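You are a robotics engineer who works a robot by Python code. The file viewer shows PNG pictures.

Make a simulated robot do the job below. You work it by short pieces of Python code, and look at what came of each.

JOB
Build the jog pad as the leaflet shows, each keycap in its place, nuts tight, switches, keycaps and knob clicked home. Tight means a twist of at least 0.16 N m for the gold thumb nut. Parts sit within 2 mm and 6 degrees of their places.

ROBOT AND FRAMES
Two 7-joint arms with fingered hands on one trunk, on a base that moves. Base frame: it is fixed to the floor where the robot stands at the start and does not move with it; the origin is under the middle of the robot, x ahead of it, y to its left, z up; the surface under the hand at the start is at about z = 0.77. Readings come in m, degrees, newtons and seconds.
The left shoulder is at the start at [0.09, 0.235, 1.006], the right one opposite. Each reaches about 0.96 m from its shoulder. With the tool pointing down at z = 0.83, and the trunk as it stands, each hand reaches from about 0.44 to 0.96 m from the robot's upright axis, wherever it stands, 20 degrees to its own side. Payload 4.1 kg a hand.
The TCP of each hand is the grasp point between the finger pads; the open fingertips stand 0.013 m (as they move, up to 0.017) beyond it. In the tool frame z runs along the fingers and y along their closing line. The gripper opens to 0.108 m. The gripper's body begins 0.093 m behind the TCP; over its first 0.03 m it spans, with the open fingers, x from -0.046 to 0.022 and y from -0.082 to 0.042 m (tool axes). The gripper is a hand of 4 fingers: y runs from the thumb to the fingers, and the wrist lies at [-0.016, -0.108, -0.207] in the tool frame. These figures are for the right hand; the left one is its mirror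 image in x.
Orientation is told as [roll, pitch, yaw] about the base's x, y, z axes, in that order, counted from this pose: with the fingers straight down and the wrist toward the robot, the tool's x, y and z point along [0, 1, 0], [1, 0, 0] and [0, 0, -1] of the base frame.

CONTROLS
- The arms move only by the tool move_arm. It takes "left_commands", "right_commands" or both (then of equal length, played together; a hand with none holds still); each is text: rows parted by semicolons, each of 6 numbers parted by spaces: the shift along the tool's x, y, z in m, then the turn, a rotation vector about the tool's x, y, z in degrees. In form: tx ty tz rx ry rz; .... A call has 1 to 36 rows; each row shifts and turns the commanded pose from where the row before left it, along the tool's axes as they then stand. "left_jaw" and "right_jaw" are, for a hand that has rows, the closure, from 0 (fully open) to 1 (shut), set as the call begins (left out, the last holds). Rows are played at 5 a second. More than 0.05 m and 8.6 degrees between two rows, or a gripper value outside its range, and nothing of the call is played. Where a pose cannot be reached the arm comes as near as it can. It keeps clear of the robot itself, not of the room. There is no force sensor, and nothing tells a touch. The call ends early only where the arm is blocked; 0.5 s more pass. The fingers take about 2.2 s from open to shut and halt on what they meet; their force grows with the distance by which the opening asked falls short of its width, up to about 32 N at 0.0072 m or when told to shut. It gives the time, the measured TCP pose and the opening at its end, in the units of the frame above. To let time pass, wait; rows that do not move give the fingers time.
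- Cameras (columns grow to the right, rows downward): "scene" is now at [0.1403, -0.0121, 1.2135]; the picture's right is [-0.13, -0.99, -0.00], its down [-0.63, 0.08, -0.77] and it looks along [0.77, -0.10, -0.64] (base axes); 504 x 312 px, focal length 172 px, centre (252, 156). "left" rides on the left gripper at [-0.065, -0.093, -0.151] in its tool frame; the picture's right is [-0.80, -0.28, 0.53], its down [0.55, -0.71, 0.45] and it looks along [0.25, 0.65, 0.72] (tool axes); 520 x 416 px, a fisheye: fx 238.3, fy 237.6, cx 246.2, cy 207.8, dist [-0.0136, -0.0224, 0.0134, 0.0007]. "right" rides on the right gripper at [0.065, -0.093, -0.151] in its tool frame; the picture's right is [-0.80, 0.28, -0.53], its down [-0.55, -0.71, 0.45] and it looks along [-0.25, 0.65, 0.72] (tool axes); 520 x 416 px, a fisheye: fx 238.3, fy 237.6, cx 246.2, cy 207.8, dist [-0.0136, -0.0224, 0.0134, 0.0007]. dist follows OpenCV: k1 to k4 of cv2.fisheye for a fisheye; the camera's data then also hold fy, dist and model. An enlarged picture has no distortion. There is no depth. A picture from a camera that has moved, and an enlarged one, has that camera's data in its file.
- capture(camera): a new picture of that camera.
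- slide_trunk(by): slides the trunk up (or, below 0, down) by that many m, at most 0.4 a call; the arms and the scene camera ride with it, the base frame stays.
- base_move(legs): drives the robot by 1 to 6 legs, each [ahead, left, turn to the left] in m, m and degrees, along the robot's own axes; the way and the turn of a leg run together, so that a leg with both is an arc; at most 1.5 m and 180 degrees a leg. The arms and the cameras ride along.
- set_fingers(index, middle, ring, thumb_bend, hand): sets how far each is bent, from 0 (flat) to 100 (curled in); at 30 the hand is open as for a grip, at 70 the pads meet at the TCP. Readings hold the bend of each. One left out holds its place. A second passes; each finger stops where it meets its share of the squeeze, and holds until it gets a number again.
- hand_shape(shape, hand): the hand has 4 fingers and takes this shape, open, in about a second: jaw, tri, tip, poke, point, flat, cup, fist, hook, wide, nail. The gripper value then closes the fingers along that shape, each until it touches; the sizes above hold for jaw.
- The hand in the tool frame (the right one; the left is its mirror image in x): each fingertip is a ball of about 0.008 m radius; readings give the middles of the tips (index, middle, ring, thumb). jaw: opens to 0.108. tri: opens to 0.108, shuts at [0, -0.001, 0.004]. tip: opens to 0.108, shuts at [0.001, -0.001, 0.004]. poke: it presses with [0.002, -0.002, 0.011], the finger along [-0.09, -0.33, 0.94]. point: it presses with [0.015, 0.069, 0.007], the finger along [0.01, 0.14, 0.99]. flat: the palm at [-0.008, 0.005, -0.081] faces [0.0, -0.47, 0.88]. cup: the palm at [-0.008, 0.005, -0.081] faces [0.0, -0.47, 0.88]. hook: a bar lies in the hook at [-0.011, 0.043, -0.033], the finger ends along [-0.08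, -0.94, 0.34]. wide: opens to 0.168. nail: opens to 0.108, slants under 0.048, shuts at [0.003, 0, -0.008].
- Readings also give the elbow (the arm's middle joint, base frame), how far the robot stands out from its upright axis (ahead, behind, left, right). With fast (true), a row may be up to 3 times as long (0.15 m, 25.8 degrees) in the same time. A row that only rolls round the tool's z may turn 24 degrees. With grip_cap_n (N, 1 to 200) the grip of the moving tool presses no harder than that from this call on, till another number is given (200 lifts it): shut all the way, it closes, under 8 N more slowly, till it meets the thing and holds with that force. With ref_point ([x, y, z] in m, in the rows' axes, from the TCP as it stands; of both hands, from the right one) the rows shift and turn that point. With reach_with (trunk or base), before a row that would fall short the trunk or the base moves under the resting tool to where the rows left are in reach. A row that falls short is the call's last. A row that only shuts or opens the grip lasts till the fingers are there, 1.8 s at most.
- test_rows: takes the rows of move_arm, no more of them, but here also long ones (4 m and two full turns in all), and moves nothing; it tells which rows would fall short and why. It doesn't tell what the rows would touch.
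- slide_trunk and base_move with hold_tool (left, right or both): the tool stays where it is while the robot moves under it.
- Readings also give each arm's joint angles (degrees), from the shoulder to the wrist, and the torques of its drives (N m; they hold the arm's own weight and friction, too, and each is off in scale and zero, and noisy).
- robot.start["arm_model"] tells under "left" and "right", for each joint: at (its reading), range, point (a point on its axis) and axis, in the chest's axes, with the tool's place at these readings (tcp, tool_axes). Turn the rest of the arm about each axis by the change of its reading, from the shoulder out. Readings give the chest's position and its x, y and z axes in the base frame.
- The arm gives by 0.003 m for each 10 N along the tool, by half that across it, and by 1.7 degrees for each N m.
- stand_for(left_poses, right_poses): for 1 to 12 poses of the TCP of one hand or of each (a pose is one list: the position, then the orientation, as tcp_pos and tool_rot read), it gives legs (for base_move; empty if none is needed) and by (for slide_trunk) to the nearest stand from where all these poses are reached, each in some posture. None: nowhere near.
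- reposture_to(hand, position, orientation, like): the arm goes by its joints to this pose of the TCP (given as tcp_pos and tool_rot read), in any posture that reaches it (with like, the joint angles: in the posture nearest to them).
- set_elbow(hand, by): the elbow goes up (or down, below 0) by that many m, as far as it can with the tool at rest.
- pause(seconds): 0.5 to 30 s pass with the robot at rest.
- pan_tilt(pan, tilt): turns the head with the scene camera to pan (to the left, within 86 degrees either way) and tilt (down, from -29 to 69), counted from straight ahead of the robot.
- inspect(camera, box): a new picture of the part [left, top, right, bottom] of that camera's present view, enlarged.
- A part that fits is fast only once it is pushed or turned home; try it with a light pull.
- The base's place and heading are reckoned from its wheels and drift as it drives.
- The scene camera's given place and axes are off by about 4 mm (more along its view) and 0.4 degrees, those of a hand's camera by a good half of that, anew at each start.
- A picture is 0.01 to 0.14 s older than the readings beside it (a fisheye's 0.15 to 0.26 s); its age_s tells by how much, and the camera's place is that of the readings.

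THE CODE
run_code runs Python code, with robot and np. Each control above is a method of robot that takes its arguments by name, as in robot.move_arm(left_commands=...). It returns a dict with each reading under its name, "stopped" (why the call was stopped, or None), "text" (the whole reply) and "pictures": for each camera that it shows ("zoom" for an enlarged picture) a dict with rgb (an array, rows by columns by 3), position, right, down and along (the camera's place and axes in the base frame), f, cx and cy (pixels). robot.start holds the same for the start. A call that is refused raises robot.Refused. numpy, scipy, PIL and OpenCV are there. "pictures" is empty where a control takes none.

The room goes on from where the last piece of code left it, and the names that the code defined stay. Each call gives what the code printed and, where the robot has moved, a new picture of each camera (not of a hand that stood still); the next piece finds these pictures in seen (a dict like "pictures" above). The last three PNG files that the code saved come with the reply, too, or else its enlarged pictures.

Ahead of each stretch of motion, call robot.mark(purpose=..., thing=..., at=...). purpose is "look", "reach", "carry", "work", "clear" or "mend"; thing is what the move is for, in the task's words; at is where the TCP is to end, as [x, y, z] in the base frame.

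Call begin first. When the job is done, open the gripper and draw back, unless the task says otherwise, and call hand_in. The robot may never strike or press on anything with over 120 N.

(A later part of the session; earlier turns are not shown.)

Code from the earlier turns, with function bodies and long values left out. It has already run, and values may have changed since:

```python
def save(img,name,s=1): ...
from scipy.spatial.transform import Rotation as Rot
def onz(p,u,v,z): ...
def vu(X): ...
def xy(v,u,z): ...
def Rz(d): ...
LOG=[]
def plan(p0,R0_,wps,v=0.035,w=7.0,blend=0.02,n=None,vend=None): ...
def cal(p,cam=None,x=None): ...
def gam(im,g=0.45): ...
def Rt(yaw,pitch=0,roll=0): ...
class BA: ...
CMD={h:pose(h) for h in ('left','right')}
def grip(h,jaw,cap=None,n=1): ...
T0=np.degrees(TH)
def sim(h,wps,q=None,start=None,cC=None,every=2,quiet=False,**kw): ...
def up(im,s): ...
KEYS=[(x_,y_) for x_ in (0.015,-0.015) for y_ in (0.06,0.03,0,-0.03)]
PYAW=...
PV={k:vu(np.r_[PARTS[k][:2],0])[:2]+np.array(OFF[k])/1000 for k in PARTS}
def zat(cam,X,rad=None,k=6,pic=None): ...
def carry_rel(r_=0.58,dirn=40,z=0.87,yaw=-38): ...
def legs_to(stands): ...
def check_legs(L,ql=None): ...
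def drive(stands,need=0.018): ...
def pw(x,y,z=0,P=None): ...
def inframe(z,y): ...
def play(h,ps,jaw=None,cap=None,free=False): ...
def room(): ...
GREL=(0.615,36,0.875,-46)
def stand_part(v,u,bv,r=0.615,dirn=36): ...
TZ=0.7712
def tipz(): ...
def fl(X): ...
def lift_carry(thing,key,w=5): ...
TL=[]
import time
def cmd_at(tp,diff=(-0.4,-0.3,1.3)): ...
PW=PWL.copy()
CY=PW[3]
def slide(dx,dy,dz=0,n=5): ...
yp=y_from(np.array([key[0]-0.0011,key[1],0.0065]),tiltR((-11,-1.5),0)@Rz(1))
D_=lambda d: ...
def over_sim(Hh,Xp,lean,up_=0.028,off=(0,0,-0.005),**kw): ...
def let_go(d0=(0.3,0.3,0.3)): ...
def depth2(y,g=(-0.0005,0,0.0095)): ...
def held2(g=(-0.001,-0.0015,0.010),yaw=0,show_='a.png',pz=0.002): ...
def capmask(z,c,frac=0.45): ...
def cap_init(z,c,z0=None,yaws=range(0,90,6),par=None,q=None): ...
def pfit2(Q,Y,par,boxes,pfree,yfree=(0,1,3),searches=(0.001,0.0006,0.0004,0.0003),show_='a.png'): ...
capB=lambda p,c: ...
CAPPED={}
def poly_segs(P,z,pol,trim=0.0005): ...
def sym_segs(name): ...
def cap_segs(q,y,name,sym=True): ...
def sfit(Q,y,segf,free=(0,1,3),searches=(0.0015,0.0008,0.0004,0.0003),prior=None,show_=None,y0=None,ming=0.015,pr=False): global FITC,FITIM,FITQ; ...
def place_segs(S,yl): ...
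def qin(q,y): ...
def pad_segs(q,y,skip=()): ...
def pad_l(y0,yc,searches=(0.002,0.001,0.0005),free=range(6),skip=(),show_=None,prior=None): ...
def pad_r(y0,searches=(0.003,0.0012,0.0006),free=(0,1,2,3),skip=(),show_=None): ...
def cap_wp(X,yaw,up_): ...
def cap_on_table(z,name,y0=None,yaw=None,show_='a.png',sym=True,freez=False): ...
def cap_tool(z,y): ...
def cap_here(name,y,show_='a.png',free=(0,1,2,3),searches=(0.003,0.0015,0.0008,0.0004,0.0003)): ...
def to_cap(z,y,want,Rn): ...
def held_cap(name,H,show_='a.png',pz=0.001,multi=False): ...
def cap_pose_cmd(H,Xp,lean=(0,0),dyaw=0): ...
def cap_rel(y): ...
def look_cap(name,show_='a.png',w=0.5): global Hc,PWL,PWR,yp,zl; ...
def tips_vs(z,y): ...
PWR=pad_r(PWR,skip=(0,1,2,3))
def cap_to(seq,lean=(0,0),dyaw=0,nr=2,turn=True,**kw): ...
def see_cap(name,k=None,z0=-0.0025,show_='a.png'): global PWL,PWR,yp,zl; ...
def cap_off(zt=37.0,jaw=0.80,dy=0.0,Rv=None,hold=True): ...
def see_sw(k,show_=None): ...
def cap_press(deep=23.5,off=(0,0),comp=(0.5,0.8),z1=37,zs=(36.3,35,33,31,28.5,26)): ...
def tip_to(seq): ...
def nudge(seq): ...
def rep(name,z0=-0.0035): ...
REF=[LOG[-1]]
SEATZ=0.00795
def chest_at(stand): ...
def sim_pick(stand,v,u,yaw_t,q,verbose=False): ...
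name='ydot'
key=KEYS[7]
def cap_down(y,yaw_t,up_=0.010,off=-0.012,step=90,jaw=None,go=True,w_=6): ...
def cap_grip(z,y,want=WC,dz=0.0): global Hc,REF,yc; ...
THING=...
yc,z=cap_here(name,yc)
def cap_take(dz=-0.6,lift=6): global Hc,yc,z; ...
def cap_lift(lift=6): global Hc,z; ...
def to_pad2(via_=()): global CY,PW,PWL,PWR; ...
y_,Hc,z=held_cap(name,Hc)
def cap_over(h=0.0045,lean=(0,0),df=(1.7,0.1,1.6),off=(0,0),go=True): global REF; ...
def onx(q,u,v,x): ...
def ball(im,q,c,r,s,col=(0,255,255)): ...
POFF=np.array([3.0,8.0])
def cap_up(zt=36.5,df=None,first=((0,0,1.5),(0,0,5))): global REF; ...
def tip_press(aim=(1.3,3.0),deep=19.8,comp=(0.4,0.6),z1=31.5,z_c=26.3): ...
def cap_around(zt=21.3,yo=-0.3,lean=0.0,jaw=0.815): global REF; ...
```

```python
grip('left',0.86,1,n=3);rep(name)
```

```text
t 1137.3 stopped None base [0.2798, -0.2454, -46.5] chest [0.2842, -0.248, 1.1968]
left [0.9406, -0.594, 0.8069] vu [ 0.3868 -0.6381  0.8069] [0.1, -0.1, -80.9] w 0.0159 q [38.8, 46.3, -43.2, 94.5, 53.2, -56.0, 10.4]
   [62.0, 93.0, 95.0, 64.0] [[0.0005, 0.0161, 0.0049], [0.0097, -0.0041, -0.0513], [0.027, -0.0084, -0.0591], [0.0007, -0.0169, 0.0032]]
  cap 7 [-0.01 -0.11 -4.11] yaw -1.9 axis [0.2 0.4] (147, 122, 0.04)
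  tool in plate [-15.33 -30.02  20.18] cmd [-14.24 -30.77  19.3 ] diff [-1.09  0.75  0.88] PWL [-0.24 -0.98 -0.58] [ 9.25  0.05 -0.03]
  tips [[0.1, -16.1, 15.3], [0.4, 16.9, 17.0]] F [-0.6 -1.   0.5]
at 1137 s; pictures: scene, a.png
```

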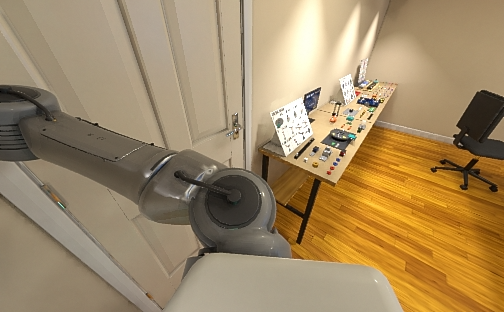

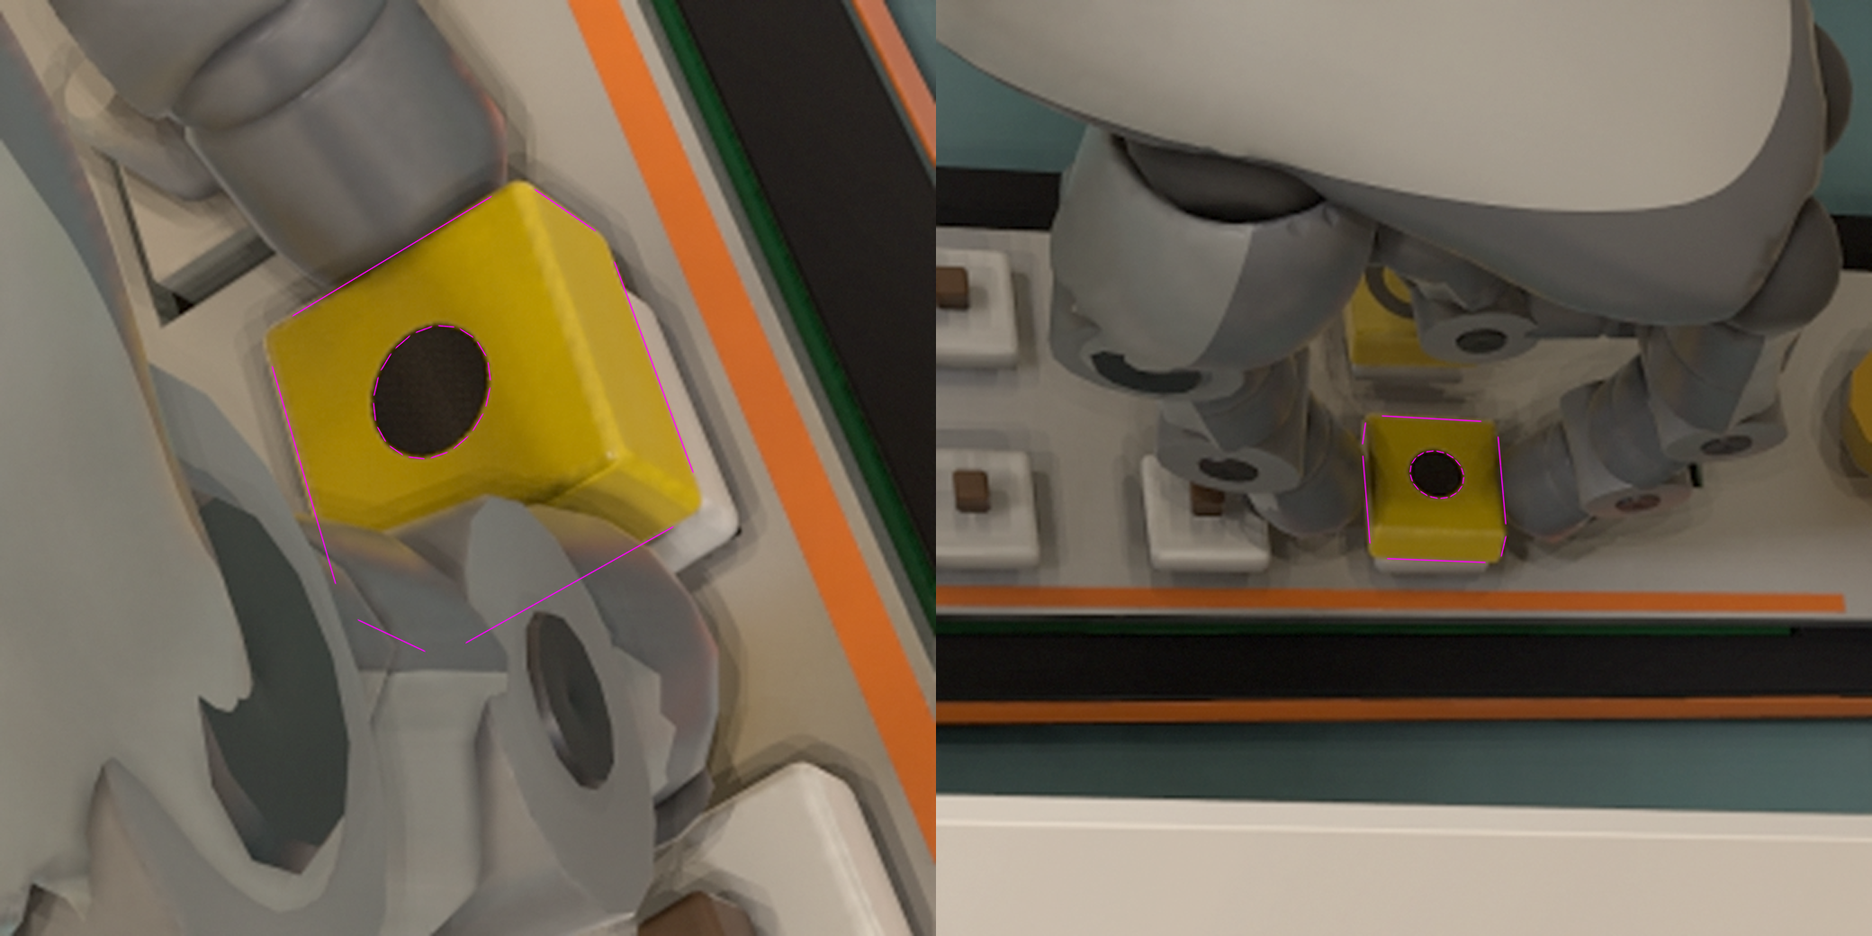

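```python
grip('left',0.892,1,n=3);rep(name)
if abs(cap_rel(yp)[1])<0.3:
    nudge([(0,0,1),(0,0,2),(0,0,3)]);rep(name)
```

```text
t 1138.0 stopped None base [0.2797, -0.2454, -46.5] chest [0.2842, -0.248, 1.1968]
left [0.9407, -0.5939, 0.8069] vu [ 0.3869 -0.638   0.8069] [0.1, -0.1, -80.9] w 0.0159 q [38.8, 46.3, -43.2, 94.5, 53.2, -56.0, 10.4]
   [63.0, 94.0, 96.0, 64.0] [[0.0002, 0.0161, 0.0052], [0.0087, -0.0036, -0.0521], [0.0274, -0.0072, -0.0612], [0.0007, -0.0169, 0.0032]]
  cap 7 [ 0.   -0.05 -4.08] yaw -1.6 axis [0.2 0.1] (141, 110, 0.044)
  tool in plate [-15.33 -30.44  19.95] cmd [-14.24 -30.77  19.3 ] diff [-1.09  0.33  0.65] PWL [-0.22 -0.68 -0.44] [ 9.2  -0.02 -0.04]
  tips [[-0.1, -16.5, 14.8], [0.4, 16.5, 16.7]] F [-0.8 -1.2 -0.1]
t 1138.9 stopped None base [0.2797, -0.2454, -46.5] chest [0.2841, -0.2481, 1.1968]
left [0.9397, -0.5928, 0.8099] vu [ 0.386  -0.6368  0.8099] [0.0, -0.1, -80.9] w 0.0141 q [38.9, 46.5, -43.1, 94.7, 53.4, -56.3, 10.4]
  rows 3 err mm [-1.   0.3 -0.4] deg [-0.1  -0.02 -0.11] [63.0, 94.0, 96.0, 65.0]
  cap 7 [-0.02 -0.04 -4.04] yaw -1.6 axis [0.2 0.1] (138, 110, 0.035)
  tool in plate [-15.05 -30.57  21.81] cmd [-14.24 -30.77  22.3 ] diff [-0.81  0.2  -0.49] PWL [-0.84 -0.92 -0.25] [ 9.28  0.03 -0.1 ]
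  tips [[0.9, -16.8, 16.6], [0.7, 16.3, 18.6]] F [-0.3 -1.5 -1.6]
at 1139 s; pictures: scene, a.png
```

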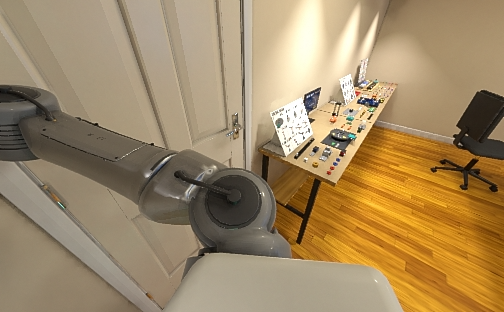

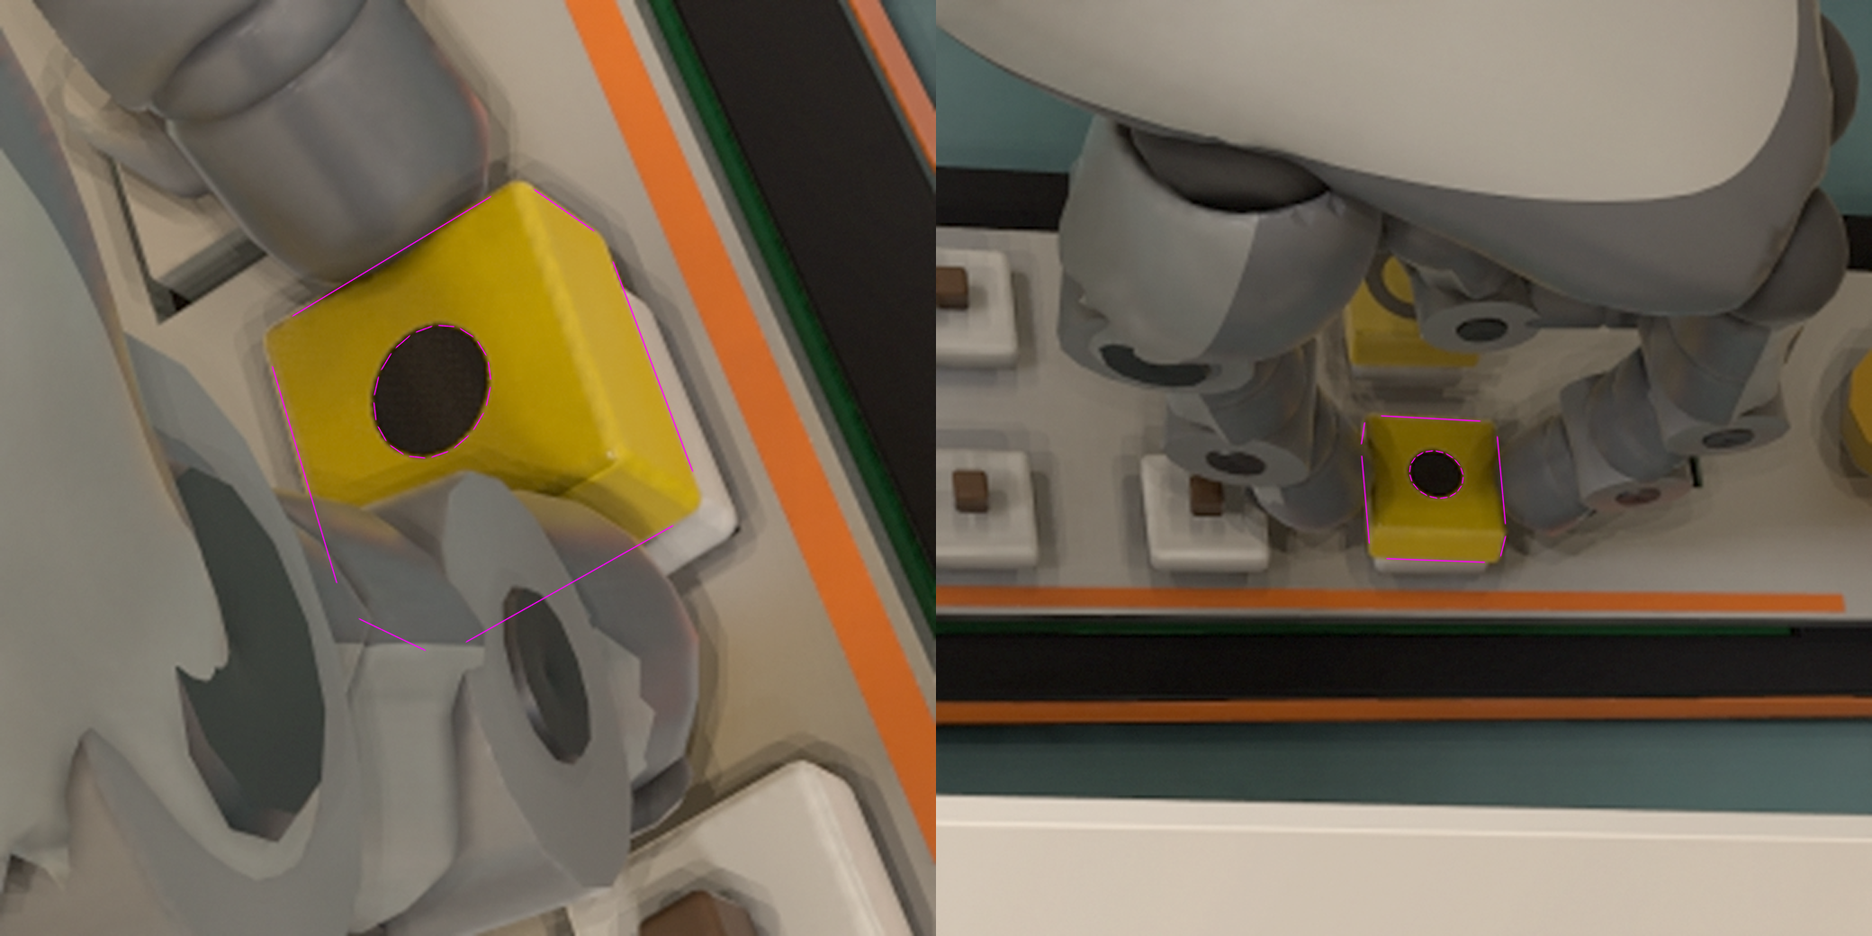

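```python
CAPPED[7]='ydot'
p,R=CMD['left'];w=[(np.r_[p[:2],0.84],R),carry_rel(*GREL)];q_,_=sim('left',w,v=0.04,w=6,blend=0.025,quiet=True)
for bv in (-0.235,-0.26,-0.285):
    S_=stand_part(*PV['bluep'],bv);print(np.round(S_,3));check_legs(legs_to([S_]),q_);sim_pick(S_,*PV['bluep'],-45,q_)
```

```text
rows 9 worst (0.043, 'leaf', 2, 7) end [ 11  82 -26 129  74 -46   0] 
[-0.235 -0.327  6.148]
base clearance {'left': (0.043, 'leaf', 0, 0.0), 'right': (0.064, 'leaf', 0, 0.3)}
  n 5 worst (0.136, 'table', 1, 4) margin 16 maxstep 5 end [ 10  73 -33 121  72 -43 -13] 
  n 6 worst (0.145, 'table', 1, 0) margin 15 maxstep 4 end [ 11  82 -26 129  74 -46   0] 
[-0.26  -0.297  2.55 ]
base clearance {'left': (0.043, 'leaf', 0, 0.0), 'right': (0.063, 'leaf', 0, 0.3)}
  n 5 worst (0.138, 'table', 1, 4) margin 15 maxstep 3 end [  9  73 -33 121  67 -43  -7] 
  n 6 worst (0.146, 'chart', 2, 0) margin 15 maxstep 2 end [ 11  82 -26 129  74 -46   0] 
[-0.285 -0.263 -1.358]
base clearance {'left': (0.043, 'leaf', 0, 0.0), 'right': (0.063, 'leaf', 0, 0.3)}
  n 5 worst (0.14, 'table', 1, 4) margin 15 maxstep 5 end [  7  72 -32 122  62 -43   0] 
  n 6 worst (0.146, 'chart', 2, 0) margin 15 maxstep 3 end [ 11  82 -26 129  74 -46   0]
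at 1139 s; pictures: none, as the robot has not moved
```

```python
def leave2(nm,first=((0,0,0.5),(0,0,4)),jaw=0.80):
    global name
    name=nm;p,R=CMD['left'];Mm=Rz(CY);robot.mark(purpose='reach',thing=THING[name],at=fl(xy(*PV[name],0.784)))
    pre=[(p+Mm@np.array(d)/1000,R) for d in first];p1=pre[-1][0] if pre else p;w=[(np.r_[p1[:2],max(0.842,p1[2]+0.012)],R),carry_rel(*GREL)];sim('left',w,start=(p1,R),v=0.04,w=6,blend=0.02,quiet=True)
    play('left',pre+plan(p1,R,w,v=0.04,w=6,blend=0.02),jaw=jaw,cap=5,free=True);print(room())
def find_cap(yaw=None):
    global z,yc
    time.sleep(0.8);z=zat('left',xy(*PV[name],TZ+0.005),0.04);yc=cap_on_table(z,name,yaw=T0+(PYAW[name] if yaw is None else yaw));print(vu(yc[:3]),yc[3]-T0,FITQ)
key=KEYS[2];leave2('bluep')
Q=[inframe(zat('right',pw(0,-0.03,0.012,PWR),k=9),PWR)]
for k in (3,7):
    y=sfit(Q,[*KEYS[k],SEATZ,0,0,0],lambda q,y:cap_segs(q,y,CAPPED[k]),free=(0,1,3),searches=(0.0008,0.0005),show_='b.png');print(k,np.round((y[:2]-KEYS[k])*1000,2),round(y[3],1),FITQ)
drive([stand_part(*PV[name],-0.285)]);find_cap()
```

```text
rows 9 worst (0.043, 'leaf', 2, 7) end [ 11  82 -26 129  74 -46   0] 
t 1142.2 stopped None base [0.2797, -0.2454, -46.5] chest [0.2817, -0.2465, 1.1975]
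left [0.885, -0.3579, 0.8748] vu [ 0.3589 -0.3972  0.8748] [0.1, 0.1, -92.4] w 0.0205 q [10.2, 81.9, -26.2, 128.5, 74.1, -45.3, -0.9]
  rows 11 err mm [ 0.6 -0.4 -0.2] deg [ 0.1 -0.1  0.1] [62.0, 93.0, 95.0, 63.0]
(0.043, 'leaf')
3 [-0.   -0.22] 1.0 (96, 91, 0.069)
7 [ 0.03 -0.19] -2.2 (80, 60, 0.05)
base clearance {'left': (0.043, 'leaf', 0, 0.0), 'right': (0.064, 'leaf', 0, 0.3)}
t 1144.8 stopped None base [0.2276, -0.3021, 5.5] chest [0.2321, -0.2987, 1.1968]
left [0.6893, 0.1093, 0.8746] vu [0.2188 0.0896 0.8746] [-0.1, 0.2, -40.3] w 0.0205 q [10.4, 81.8, -26.3, 128.5, 74.1, -45.3, -0.9]
sfit [ 0.6815  0.1154  0.7712 53.8726  0.      0.    ] (96, 95, 0.041)
[0.2118 0.0966 0.7712] 47.20770766290613 (96, 95, 0.041)
at 1145 s; pictures: scene, right, left, b.png, a.png
```

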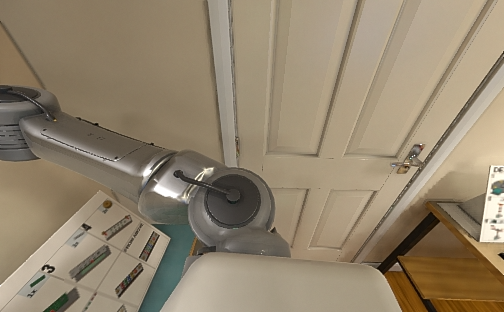

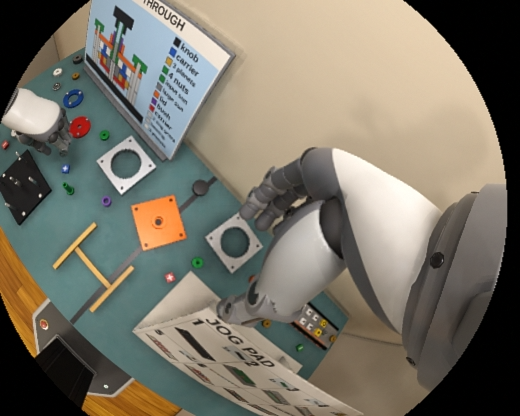

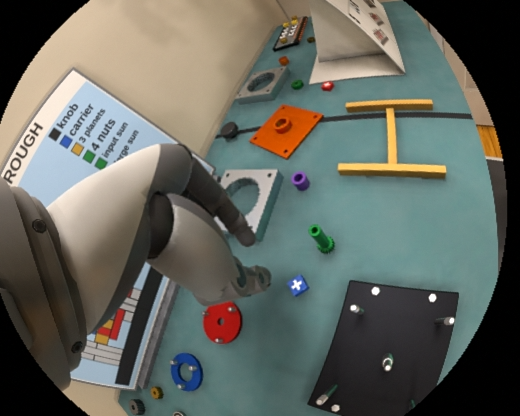

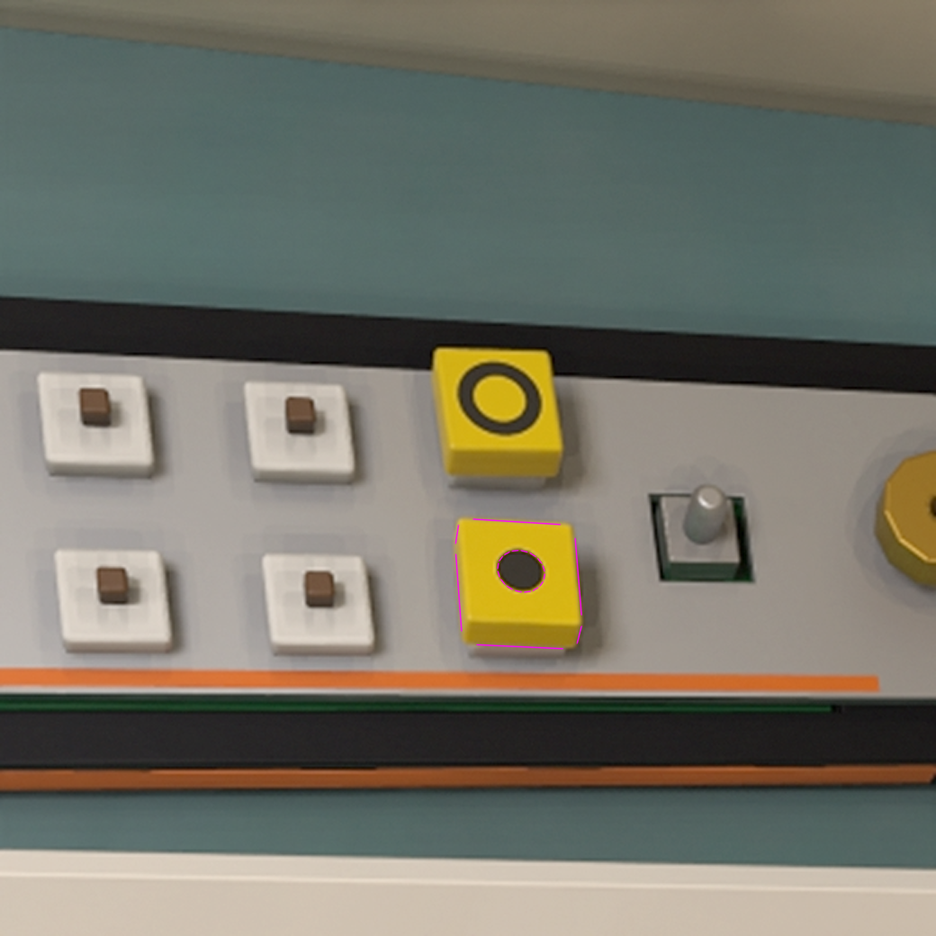

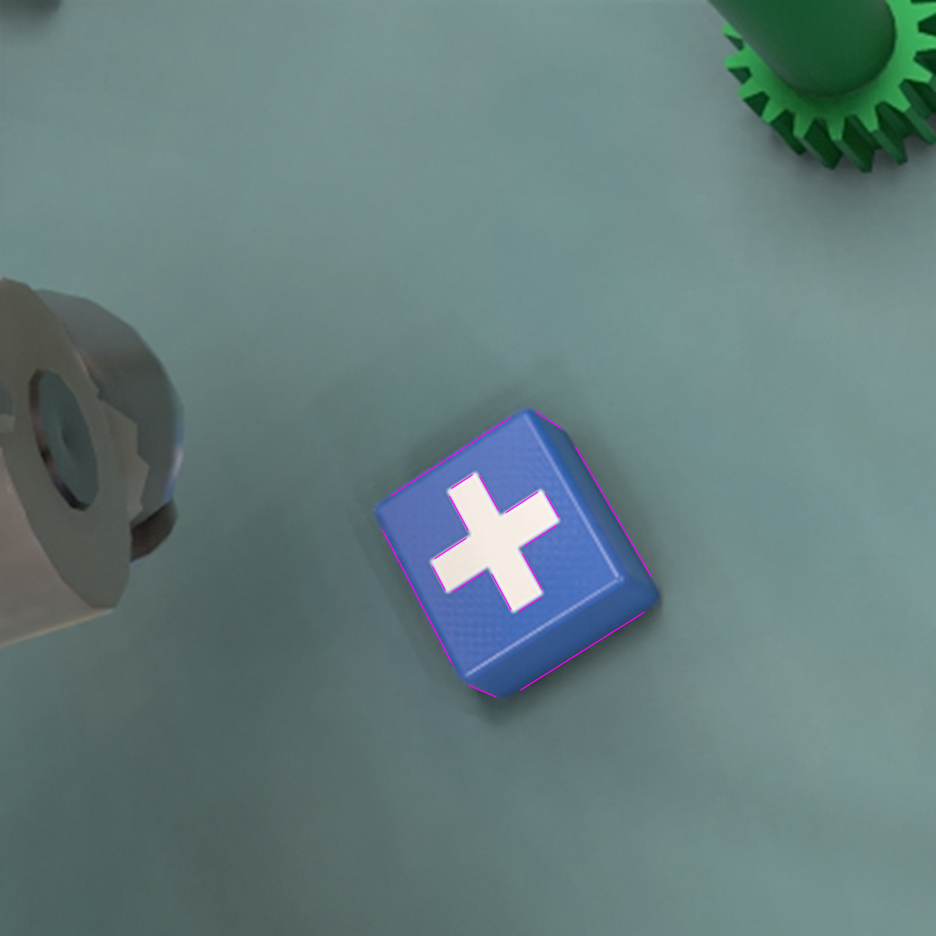

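```python
pic=cal(robot.capture(camera='left')['pictures']['left'],'left')
def rel_to(y,yaw_t,pts):
    R=Rt(T0+yaw_t)
    for nm,(u,v),zz in pts:
        X=onz(pic,u,v,TZ+zz);print(nm,np.round(vu(X),3),'in tool xy',np.round((R.T@(X-y[:3]))[:2]*1000))
rel_to(yc,-43,[('gear foot',(325,245),0.004),('shaft top',(315,230),0.04),('red disc',(222,322),0.005),('base corner',(350,282),0.005),('pin',(357,311),0.02),('ring corner',(265,240),0.025)])
z=zat('left',yc[:3]+[0,0,0.01],k=2);save(up(gam(z['rgb'],0.8),2),'a.png')
```

```text
gear foot [0.196 0.045 0.775] in tool xy [-49.  23.]
shaft top [0.198 0.041 0.811] in tool xy [-50.  27.]
red disc [0.293 0.17  0.776] in tool xy [109.   9.]
base corner [0.157 0.08  0.776] in tool xy [-50. -29.]
pin [0.139 0.108 0.791] in tool xy [-41. -61.]
ring corner [0.261 0.057 0.796] in tool xy [ 5. 63.]
at 1145 s; pictures: a.png
```

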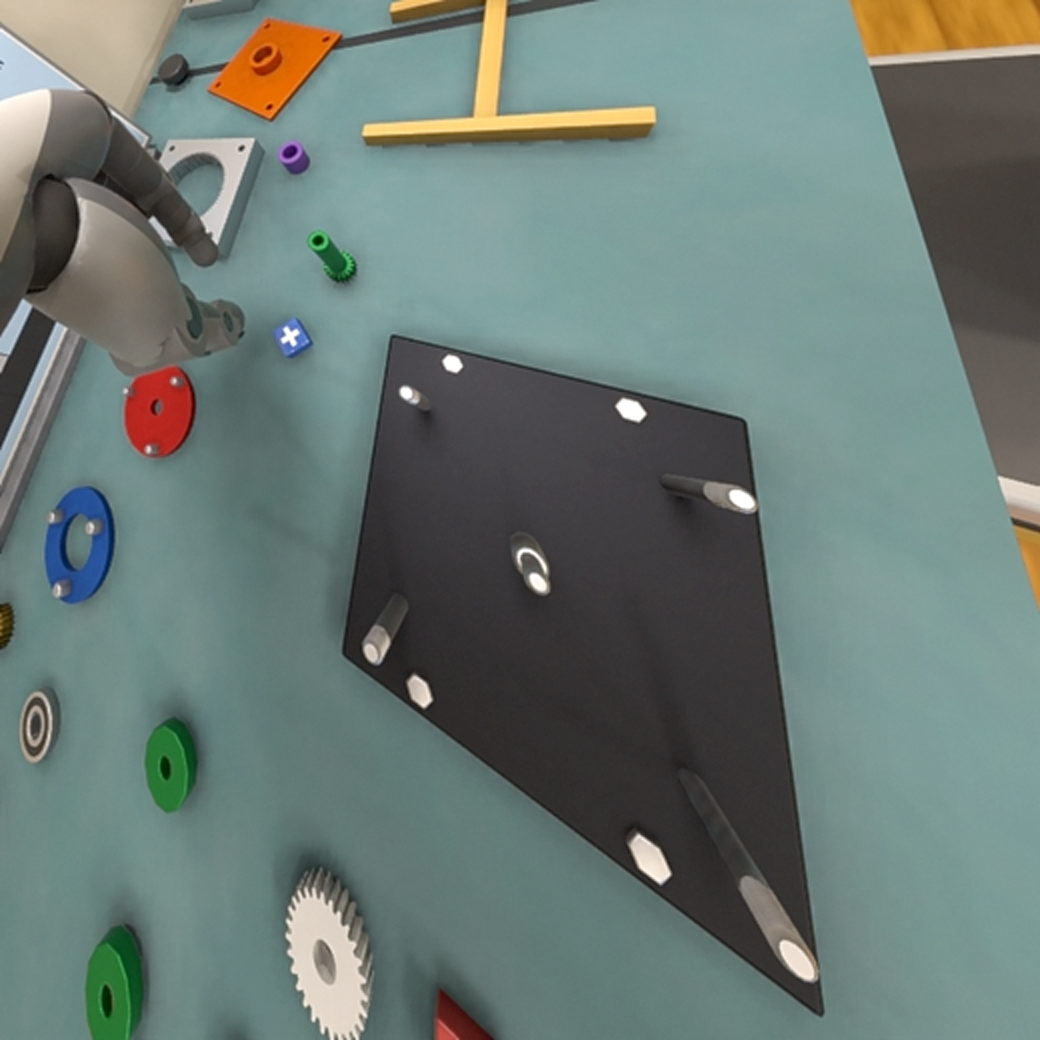

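```python
cap_down(yc,-43,off=0,jaw=0.76);time.sleep(0.3);yc,z=cap_here(name,yc);print(tips_vs(z,yc),room())
if np.abs(cap_tool(z,yc)[0][:2]).max()<0.005: z=cap_grip(z,yc,dz=-0.0008)
```

```text
rows 5 worst (0.149, 'table', 1, 4) end [  5  74 -30 124  61 -42   2] 
t 1146.1 stopped None base [0.2277, -0.302, 5.4] chest [0.2323, -0.2984, 1.1968]
left [0.6806, 0.1139, 0.7955] vu [0.2107 0.0952 0.7955] [-0.3, -0.1, -36.4] w 0.0243 q [5.2, 74.3, -30.5, 123.5, 61.9, -41.6, 1.1]
  rows 5 err mm [-1.4 -1.2  1.4] deg [-0.3   0.1  -0.27] [60.0, 93.0, 95.0, 61.0]
sfit [ 0.681   0.1144  0.7712 54.5939  0.      0.    ] (84, 37, 0.165)
  top in tool: by size [ 1.1  2.3 17.3] by table [-0.4 -0.4 12.9] yaw -0.1 (84, 84, 0.017) cmd z-TZ 22.9
[[-1.6, -19.0, 21.7], [0.4, 22.9, 22.7]] (0.147, 'table')
step [  1.7  -0.6 -13.4] turn -0.1
t 1147.1 stopped None base [0.2277, -0.302, 5.4] chest [0.2317, -0.299, 1.1969]
left [0.685, 0.1129, 0.7833] vu [0.2149 0.0937 0.7833] [-0.2, -0.1, -36.5] w 0.0251 q [5.5, 72.8, -31.5, 122.1, 61.0, -41.3, 0.4]
  rows 4 err mm [ 1.4 -1.6  2.6] deg [-0.22  0.04 -0.26] [61.0, 93.0, 95.0, 61.0]
sfit [ 0.6836  0.1146  0.7712 53.6841  0.      0.    ] (86, 84, 0.042)
  top in tool: by size [ 0.6 -0.4  2.5] by table [ 0.4 -0.8  1.8] yaw -0.1 (87, 84, 0.017) cmd z-TZ 9.5
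  tips [[-0.5, -20.7, 8.4], [0.3, 21.1, 9.3]] F [1.2 1.  6.4]
at 1147 s; pictures: scene, left, a.png
```

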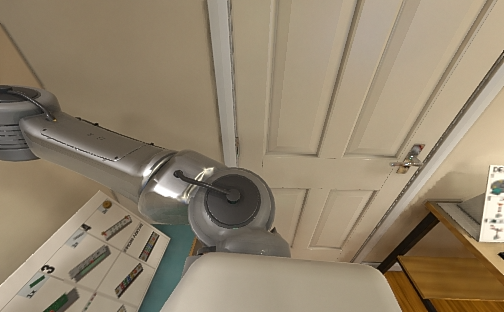

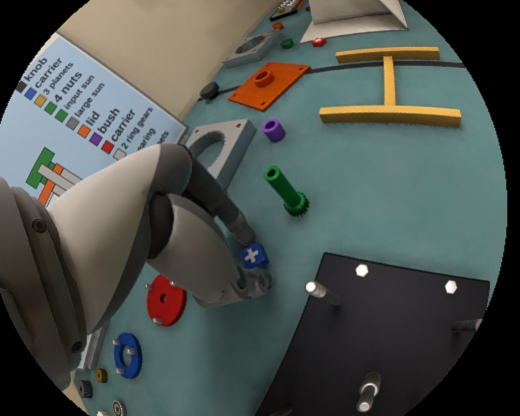

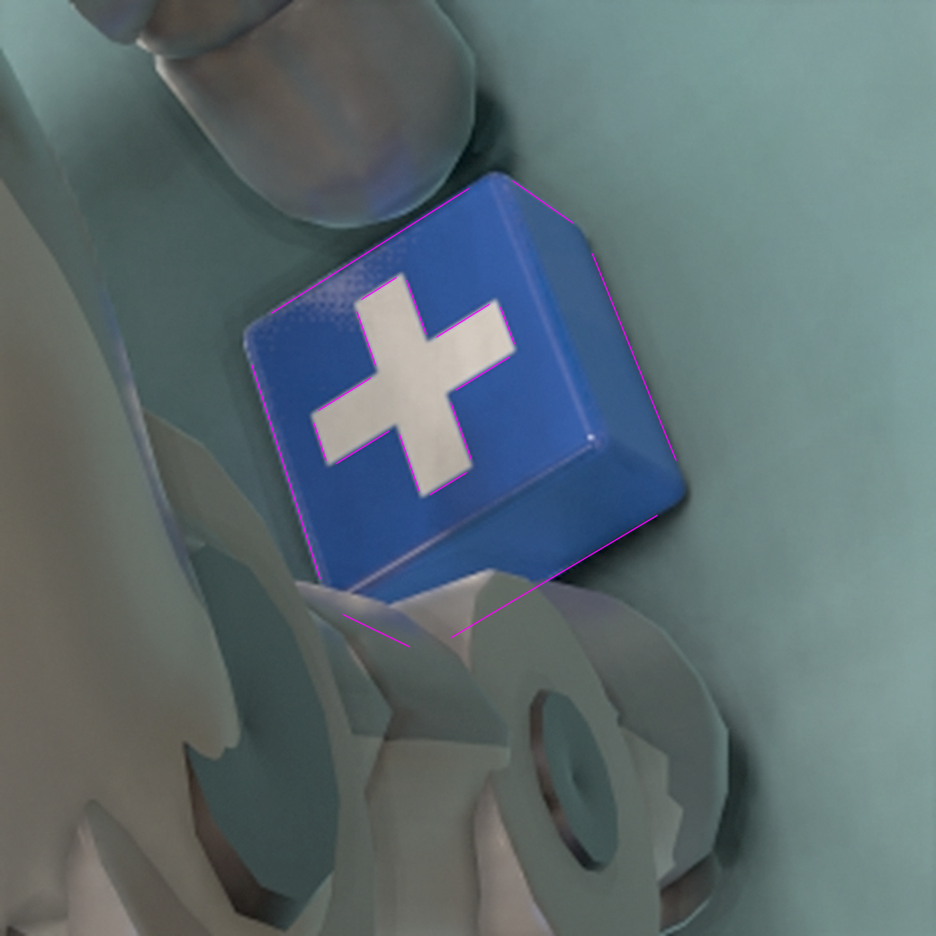

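```python
cap_take(dz=2.4)
if Hc[0][2]<0.0038 and abs(Hc[0][0])<0.002: cap_lift()
```

```text
t 1148.6 stopped None base [0.2277, -0.302, 5.4] chest [0.2321, -0.2986, 1.1968]
left [0.6841, 0.1134, 0.7832] vu [0.2141 0.0943 0.7832] [-0.3, -0.1, -36.4] w 0.0136 q [5.4, 72.9, -31.4, 122.2, 61.1, -41.3, 0.4]
  rows 5 err mm [ 0.5 -1.1  0.1] deg [-0.3   0.1  -0.16] [64.0, 96.0, 98.0, 65.0]
[-0.0001, 0.0153, 0.0042] [-0.0001, -0.0158, 0.003] F [-0.  -0.4  2.1]
sfit [ 0.6818  0.1136  0.7712 52.8165  0.      0.    ] (64, 61, 0.036)
  top in tool: by size [-0.2 -1.1  2.7] by table [-0.5 -1.5  2. ] yaw -0.8 (64, 61, 0.02) cmd z-TZ 11.9
  tips [[0.4, -16.6, 8.1], [0.0, 14.5, 9.3]]
t 1150.2 stopped None base [0.2277, -0.302, 5.4] chest [0.2323, -0.2985, 1.1968]
left [0.682, 0.1147, 0.7883] vu [0.2122 0.0958 0.7883] [-0.3, -0.1, -36.4] w 0.0126 q [5.3, 73.7, -30.9, 122.8, 61.6, -41.4, 0.8]
  rows 3 err mm [-1.6  0.2 -0.8] deg [-0.3   0.1  -0.16] [64.0, 100.0, 100.0, 66.0]
  top in tool [-0.3 -1.2  2.4] yaw -0.6 axis in tool [0.1 0.7] (70, 66, 0.021) tips [[-0.1, 15.3, 4.2], [-0.1, -15.8, 3.0]]
  tips [[0.4, -16.5, 8.3], [0.1, 14.6, 9.1]] above table 5.4
at 1150 s; pictures: scene, left, a.png
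```

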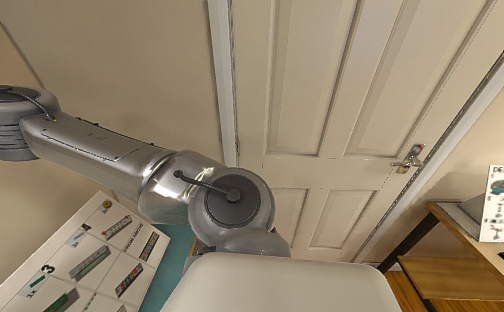

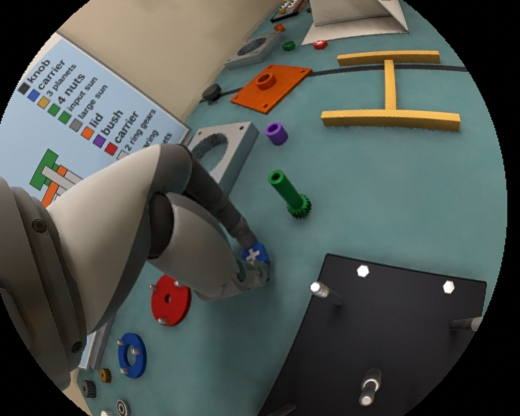

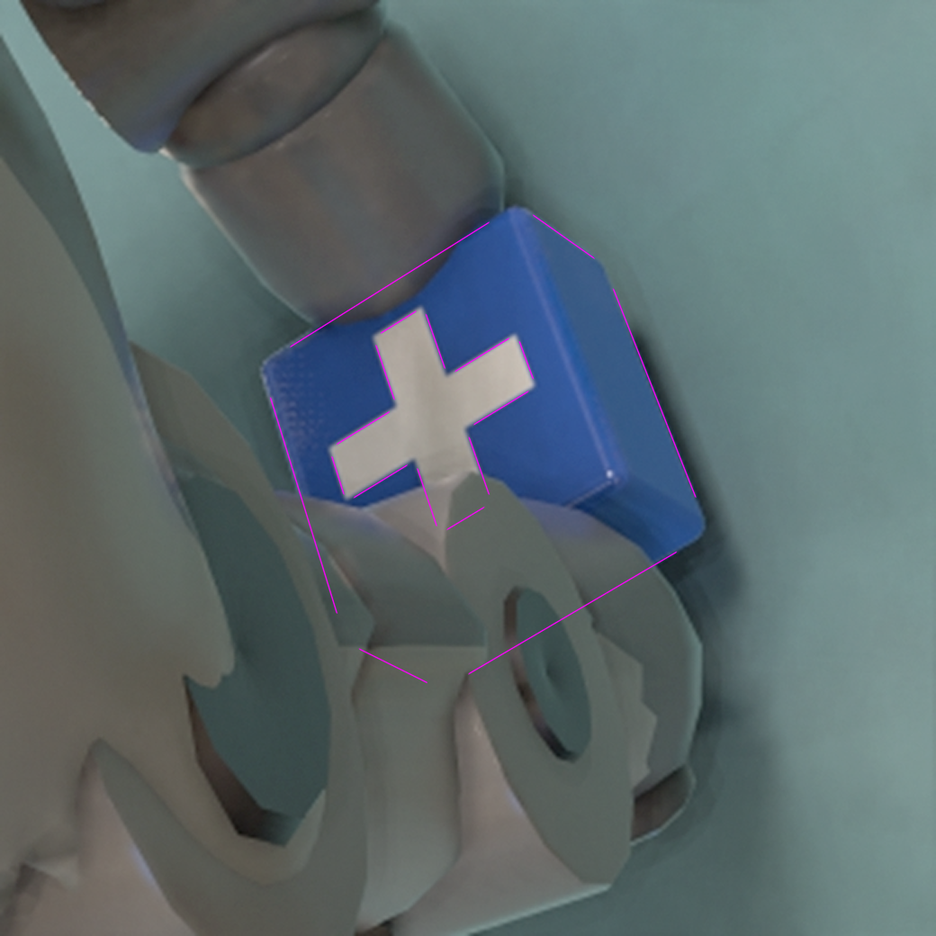

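```python
lift_carry(THING[name],key);time.sleep(0.2);y_,Hc,z=held_cap(name,Hc)
assert Hc[0][2]<0.0036
to_pad2();y_,Hc,z=held_cap(name,Hc)
def gap(th,d,tip=(-15.7,8.3),dip=(-9.4,9.0),ret=(0,0)):
    t=np.radians(th);M=np.array([[np.cos(t),np.sin(t)],[-np.sin(t),np.cos(t)]]);F=np.array([-d*np.tan(t)/2,11.7-d]);a=F+M@(np.array(tip)+ret);b=F+M@(np.array(tip)+ret+dip);e=np.array([-21.9,16.95])
    s=np.clip((e-a)@(b-a)/((b-a)@(b-a)),0,1);gi=np.linalg.norm(e-a-s*(b-a))-0.9-(8.4-0.7*s)
    c=F+M@(np.array([14.5,9.2])-np.array(ret)*[1.4,-1]);gt=np.linalg.norm(c-[28.3,11.3])-0.4-10.0;return round(gi,1),round(gt,1),round(c[1]-10-0,1)
for th in (0,8,11,14,17):
    print(th,[(d,gap(th,d),gap(th,d,ret=(-2,-0.8))) for d in (0,1.2,2.0)])
```

```text
rows 5 worst (0.155, 'chart', 2, 0) end [ 11  82 -27 129  74 -46   0] 
t 1151.6 stopped None base [0.2277, -0.302, 5.4] chest [0.2323, -0.2985, 1.1968]
left [0.6879, 0.1049, 0.8751] vu [0.2169 0.0854 0.8751] [0.1, -0.2, -40.6] w 0.0126 q [10.3, 82.2, -26.8, 129.3, 73.3, -44.6, -0.3]
  rows 5 err mm [-1.1  0.2  0.1] deg [-0.05 -0.22  0.  ] [64.0, 100.0, 100.0, 66.0]
  top in tool [-0.2 -0.9  2.7] yaw -0.6 axis in tool [0.1 0.6] (70, 65, 0.021) tips [[-0.1, 15.3, 4.2], [-0.1, -15.8, 3.0]]
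base clearance {'left': (0.036, 'leaf', 0, 1.0), 'right': (0.065, 'leaf', 0, 0.7)}
t 1154.5 stopped None base [0.2753, -0.237, -45.7] chest [0.2787, -0.2404, 1.1978]
left [0.8756, -0.3435, 0.8755] vu [ 0.3513 -0.3818  0.8755] [0.1, -0.3, -92.0] w 0.0126 q [10.3, 82.2, -26.8, 129.2, 73.4, -44.6, -0.3]
moved [2.8 6.5 0.6 0.7] (1418, 1005, 0.098)
anchor [ 0.4788 -0.0042  0.    ] 7.34
  top in tool [ 0.2 -0.7  3. ] yaw -0.7 axis in tool [0.5 0.7] (69, 64, 0.021) tips [[-0.1, 15.3, 4.2], [-0.1, -15.8, 3.0]]
0 [(0, (np.float64(-2.7), np.float64(6.4), np.float64(10.9)), (np.float64(-4.7), np.float64(3.7), np.float64(10.1))), (1.2, (np.float64(-3.5), np.float64(5.8), np.float64(9.7)), (np.float64(-5.5), np.float64(3.0), np.float64(8.9))), (2.0, (np.float64(-4.1), np.float64(5.4), np.float64(8.9)), (np.float64(-6.1), np.float64(2.5), np.float64(8.1)))]
8 [(0, (np.float64(-0.2), np.float64(4.3), np.float64(8.8)), (np.float64(-2.2), np.float64(1.4), np.float64(7.6))), (1.2, (np.float64(-0.9), np.float64(3.8), np.float64(7.6)), (np.float64(-3.0), np.float64(0.9), np.float64(6.4))), (2.0, (np.float64(-1.4), np.float64(3.5), np.float64(6.8)), (np.float64(-3.5), np.float64(0.6), np.float64(5.6)))]
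11 [(0, (np.float64(0.7), np.float64(3.6), np.float64(8.0)), (np.float64(-1.2), np.float64(0.7), np.float64(6.6))), (1.2, (np.float64(-0.1), np.float64(3.2), np.float64(6.8)), (np.float64(-2.1), np.float64(0.3), np.float64(5.4))), (2.0, (np.float64(-0.5), np.float64(2.9), np.float64(6.0)), (np.float64(-2.6), np.float64(0.1), np.float64(4.6)))]
14 [(0, (np.float64(1.6), np.float64(2.9), np.float64(7.1)), (np.float64(-0.2), np.float64(0.0), np.float64(5.7))), (1.2, (np.float64(0.8), np.float64(2.6), np.float64(5.9)), (np.float64(-1.1), np.float64(-0.3), np.float64(4.5))), (2.0, (np.float64(0.3), np.float64(2.4), np.float64(5.1)), (np.float64(-1.7), np.float64(-0.4), np.float64(3.7)))]
17 [(0, (np.float64(2.5), np.float64(2.3), np.float64(6.3)), (np.float64(0.8), np.float64(-0.5), np.float64(4.7))), (1.2, (np.float64(1.7), np.float64(2.1), np.float64(5.1)), (np.float64(-0.2), np.float64(-0.7), np.float64(3.5))), (2.0, (np.float64(1.1), np.float64(2.0), np.float64(4.3)), (np.float64(-0.8), np.float64(-0.7), np.float64(2.7)))]
at 1155 s; pictures: scene, right, left, b.png, a.png
```

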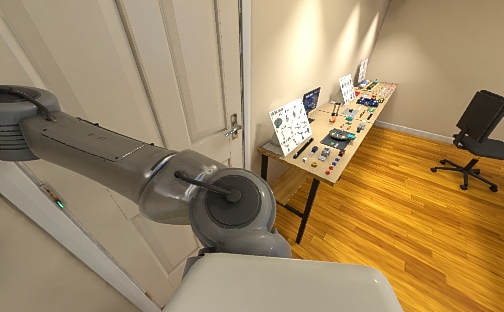

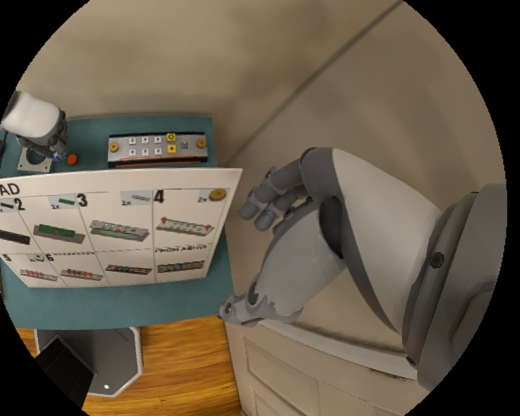

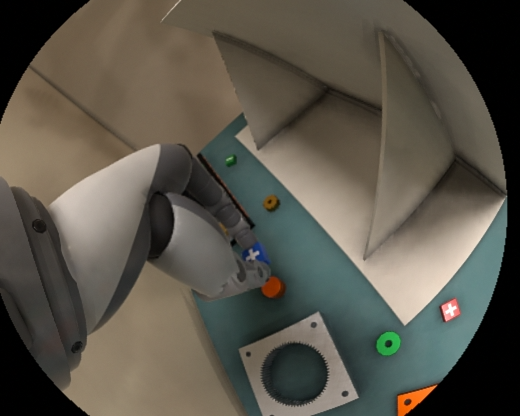

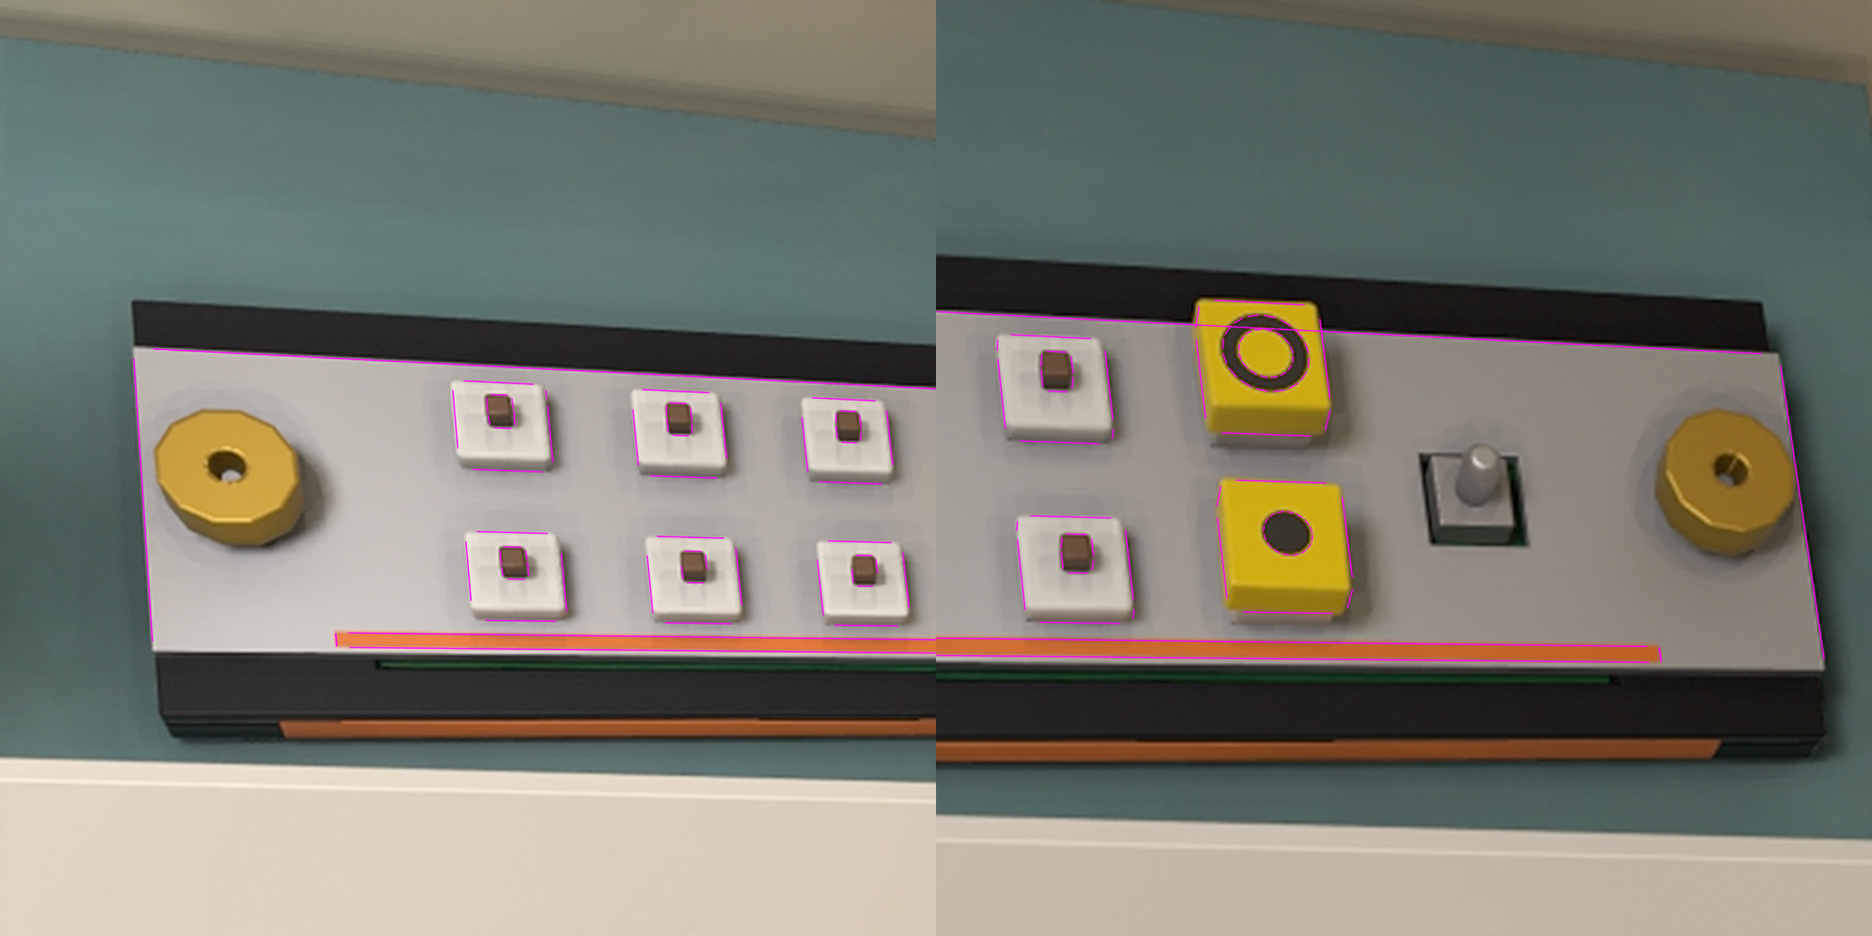

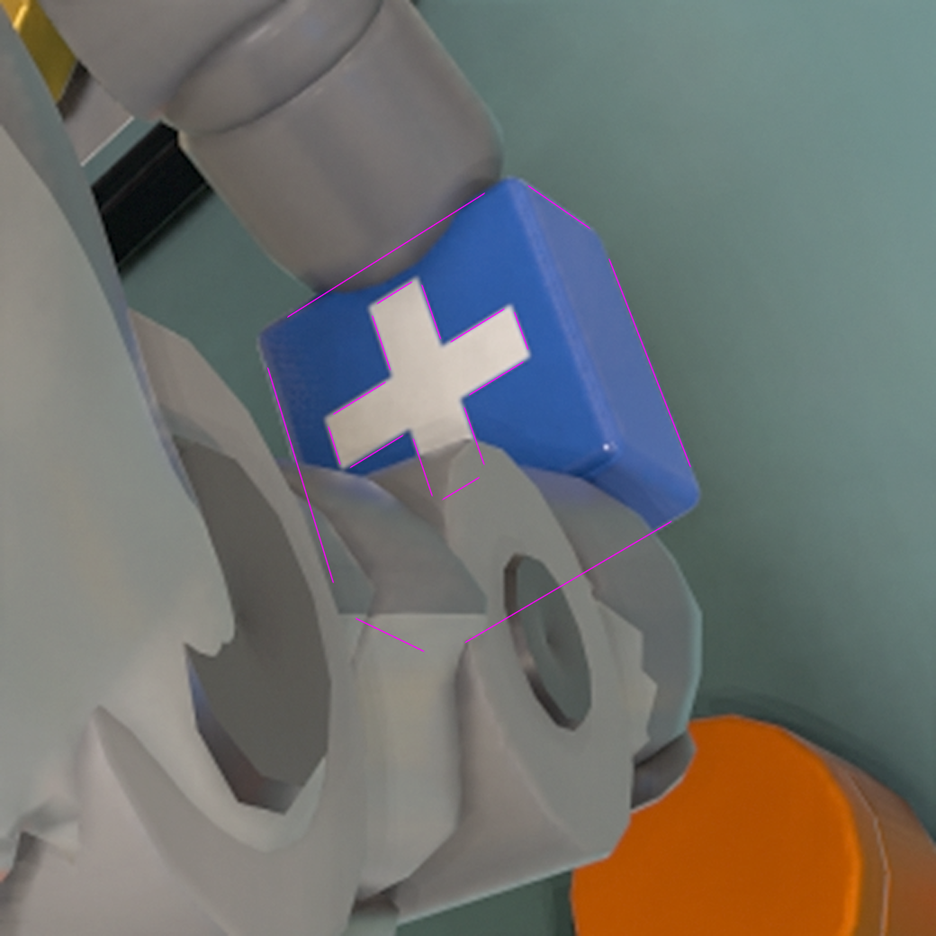

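```python
cap_over(h=0.0045,lean=(0,14),df=(-0.6,0.6,1.0),off=(0,1.0),go=False)
```

```text
rows 9 worst (0.038, 'leaf', 2, 0) end [ 29  50 -36  98  52 -41   6]
at 1155 s; pictures: none, as the robot has not moved
```

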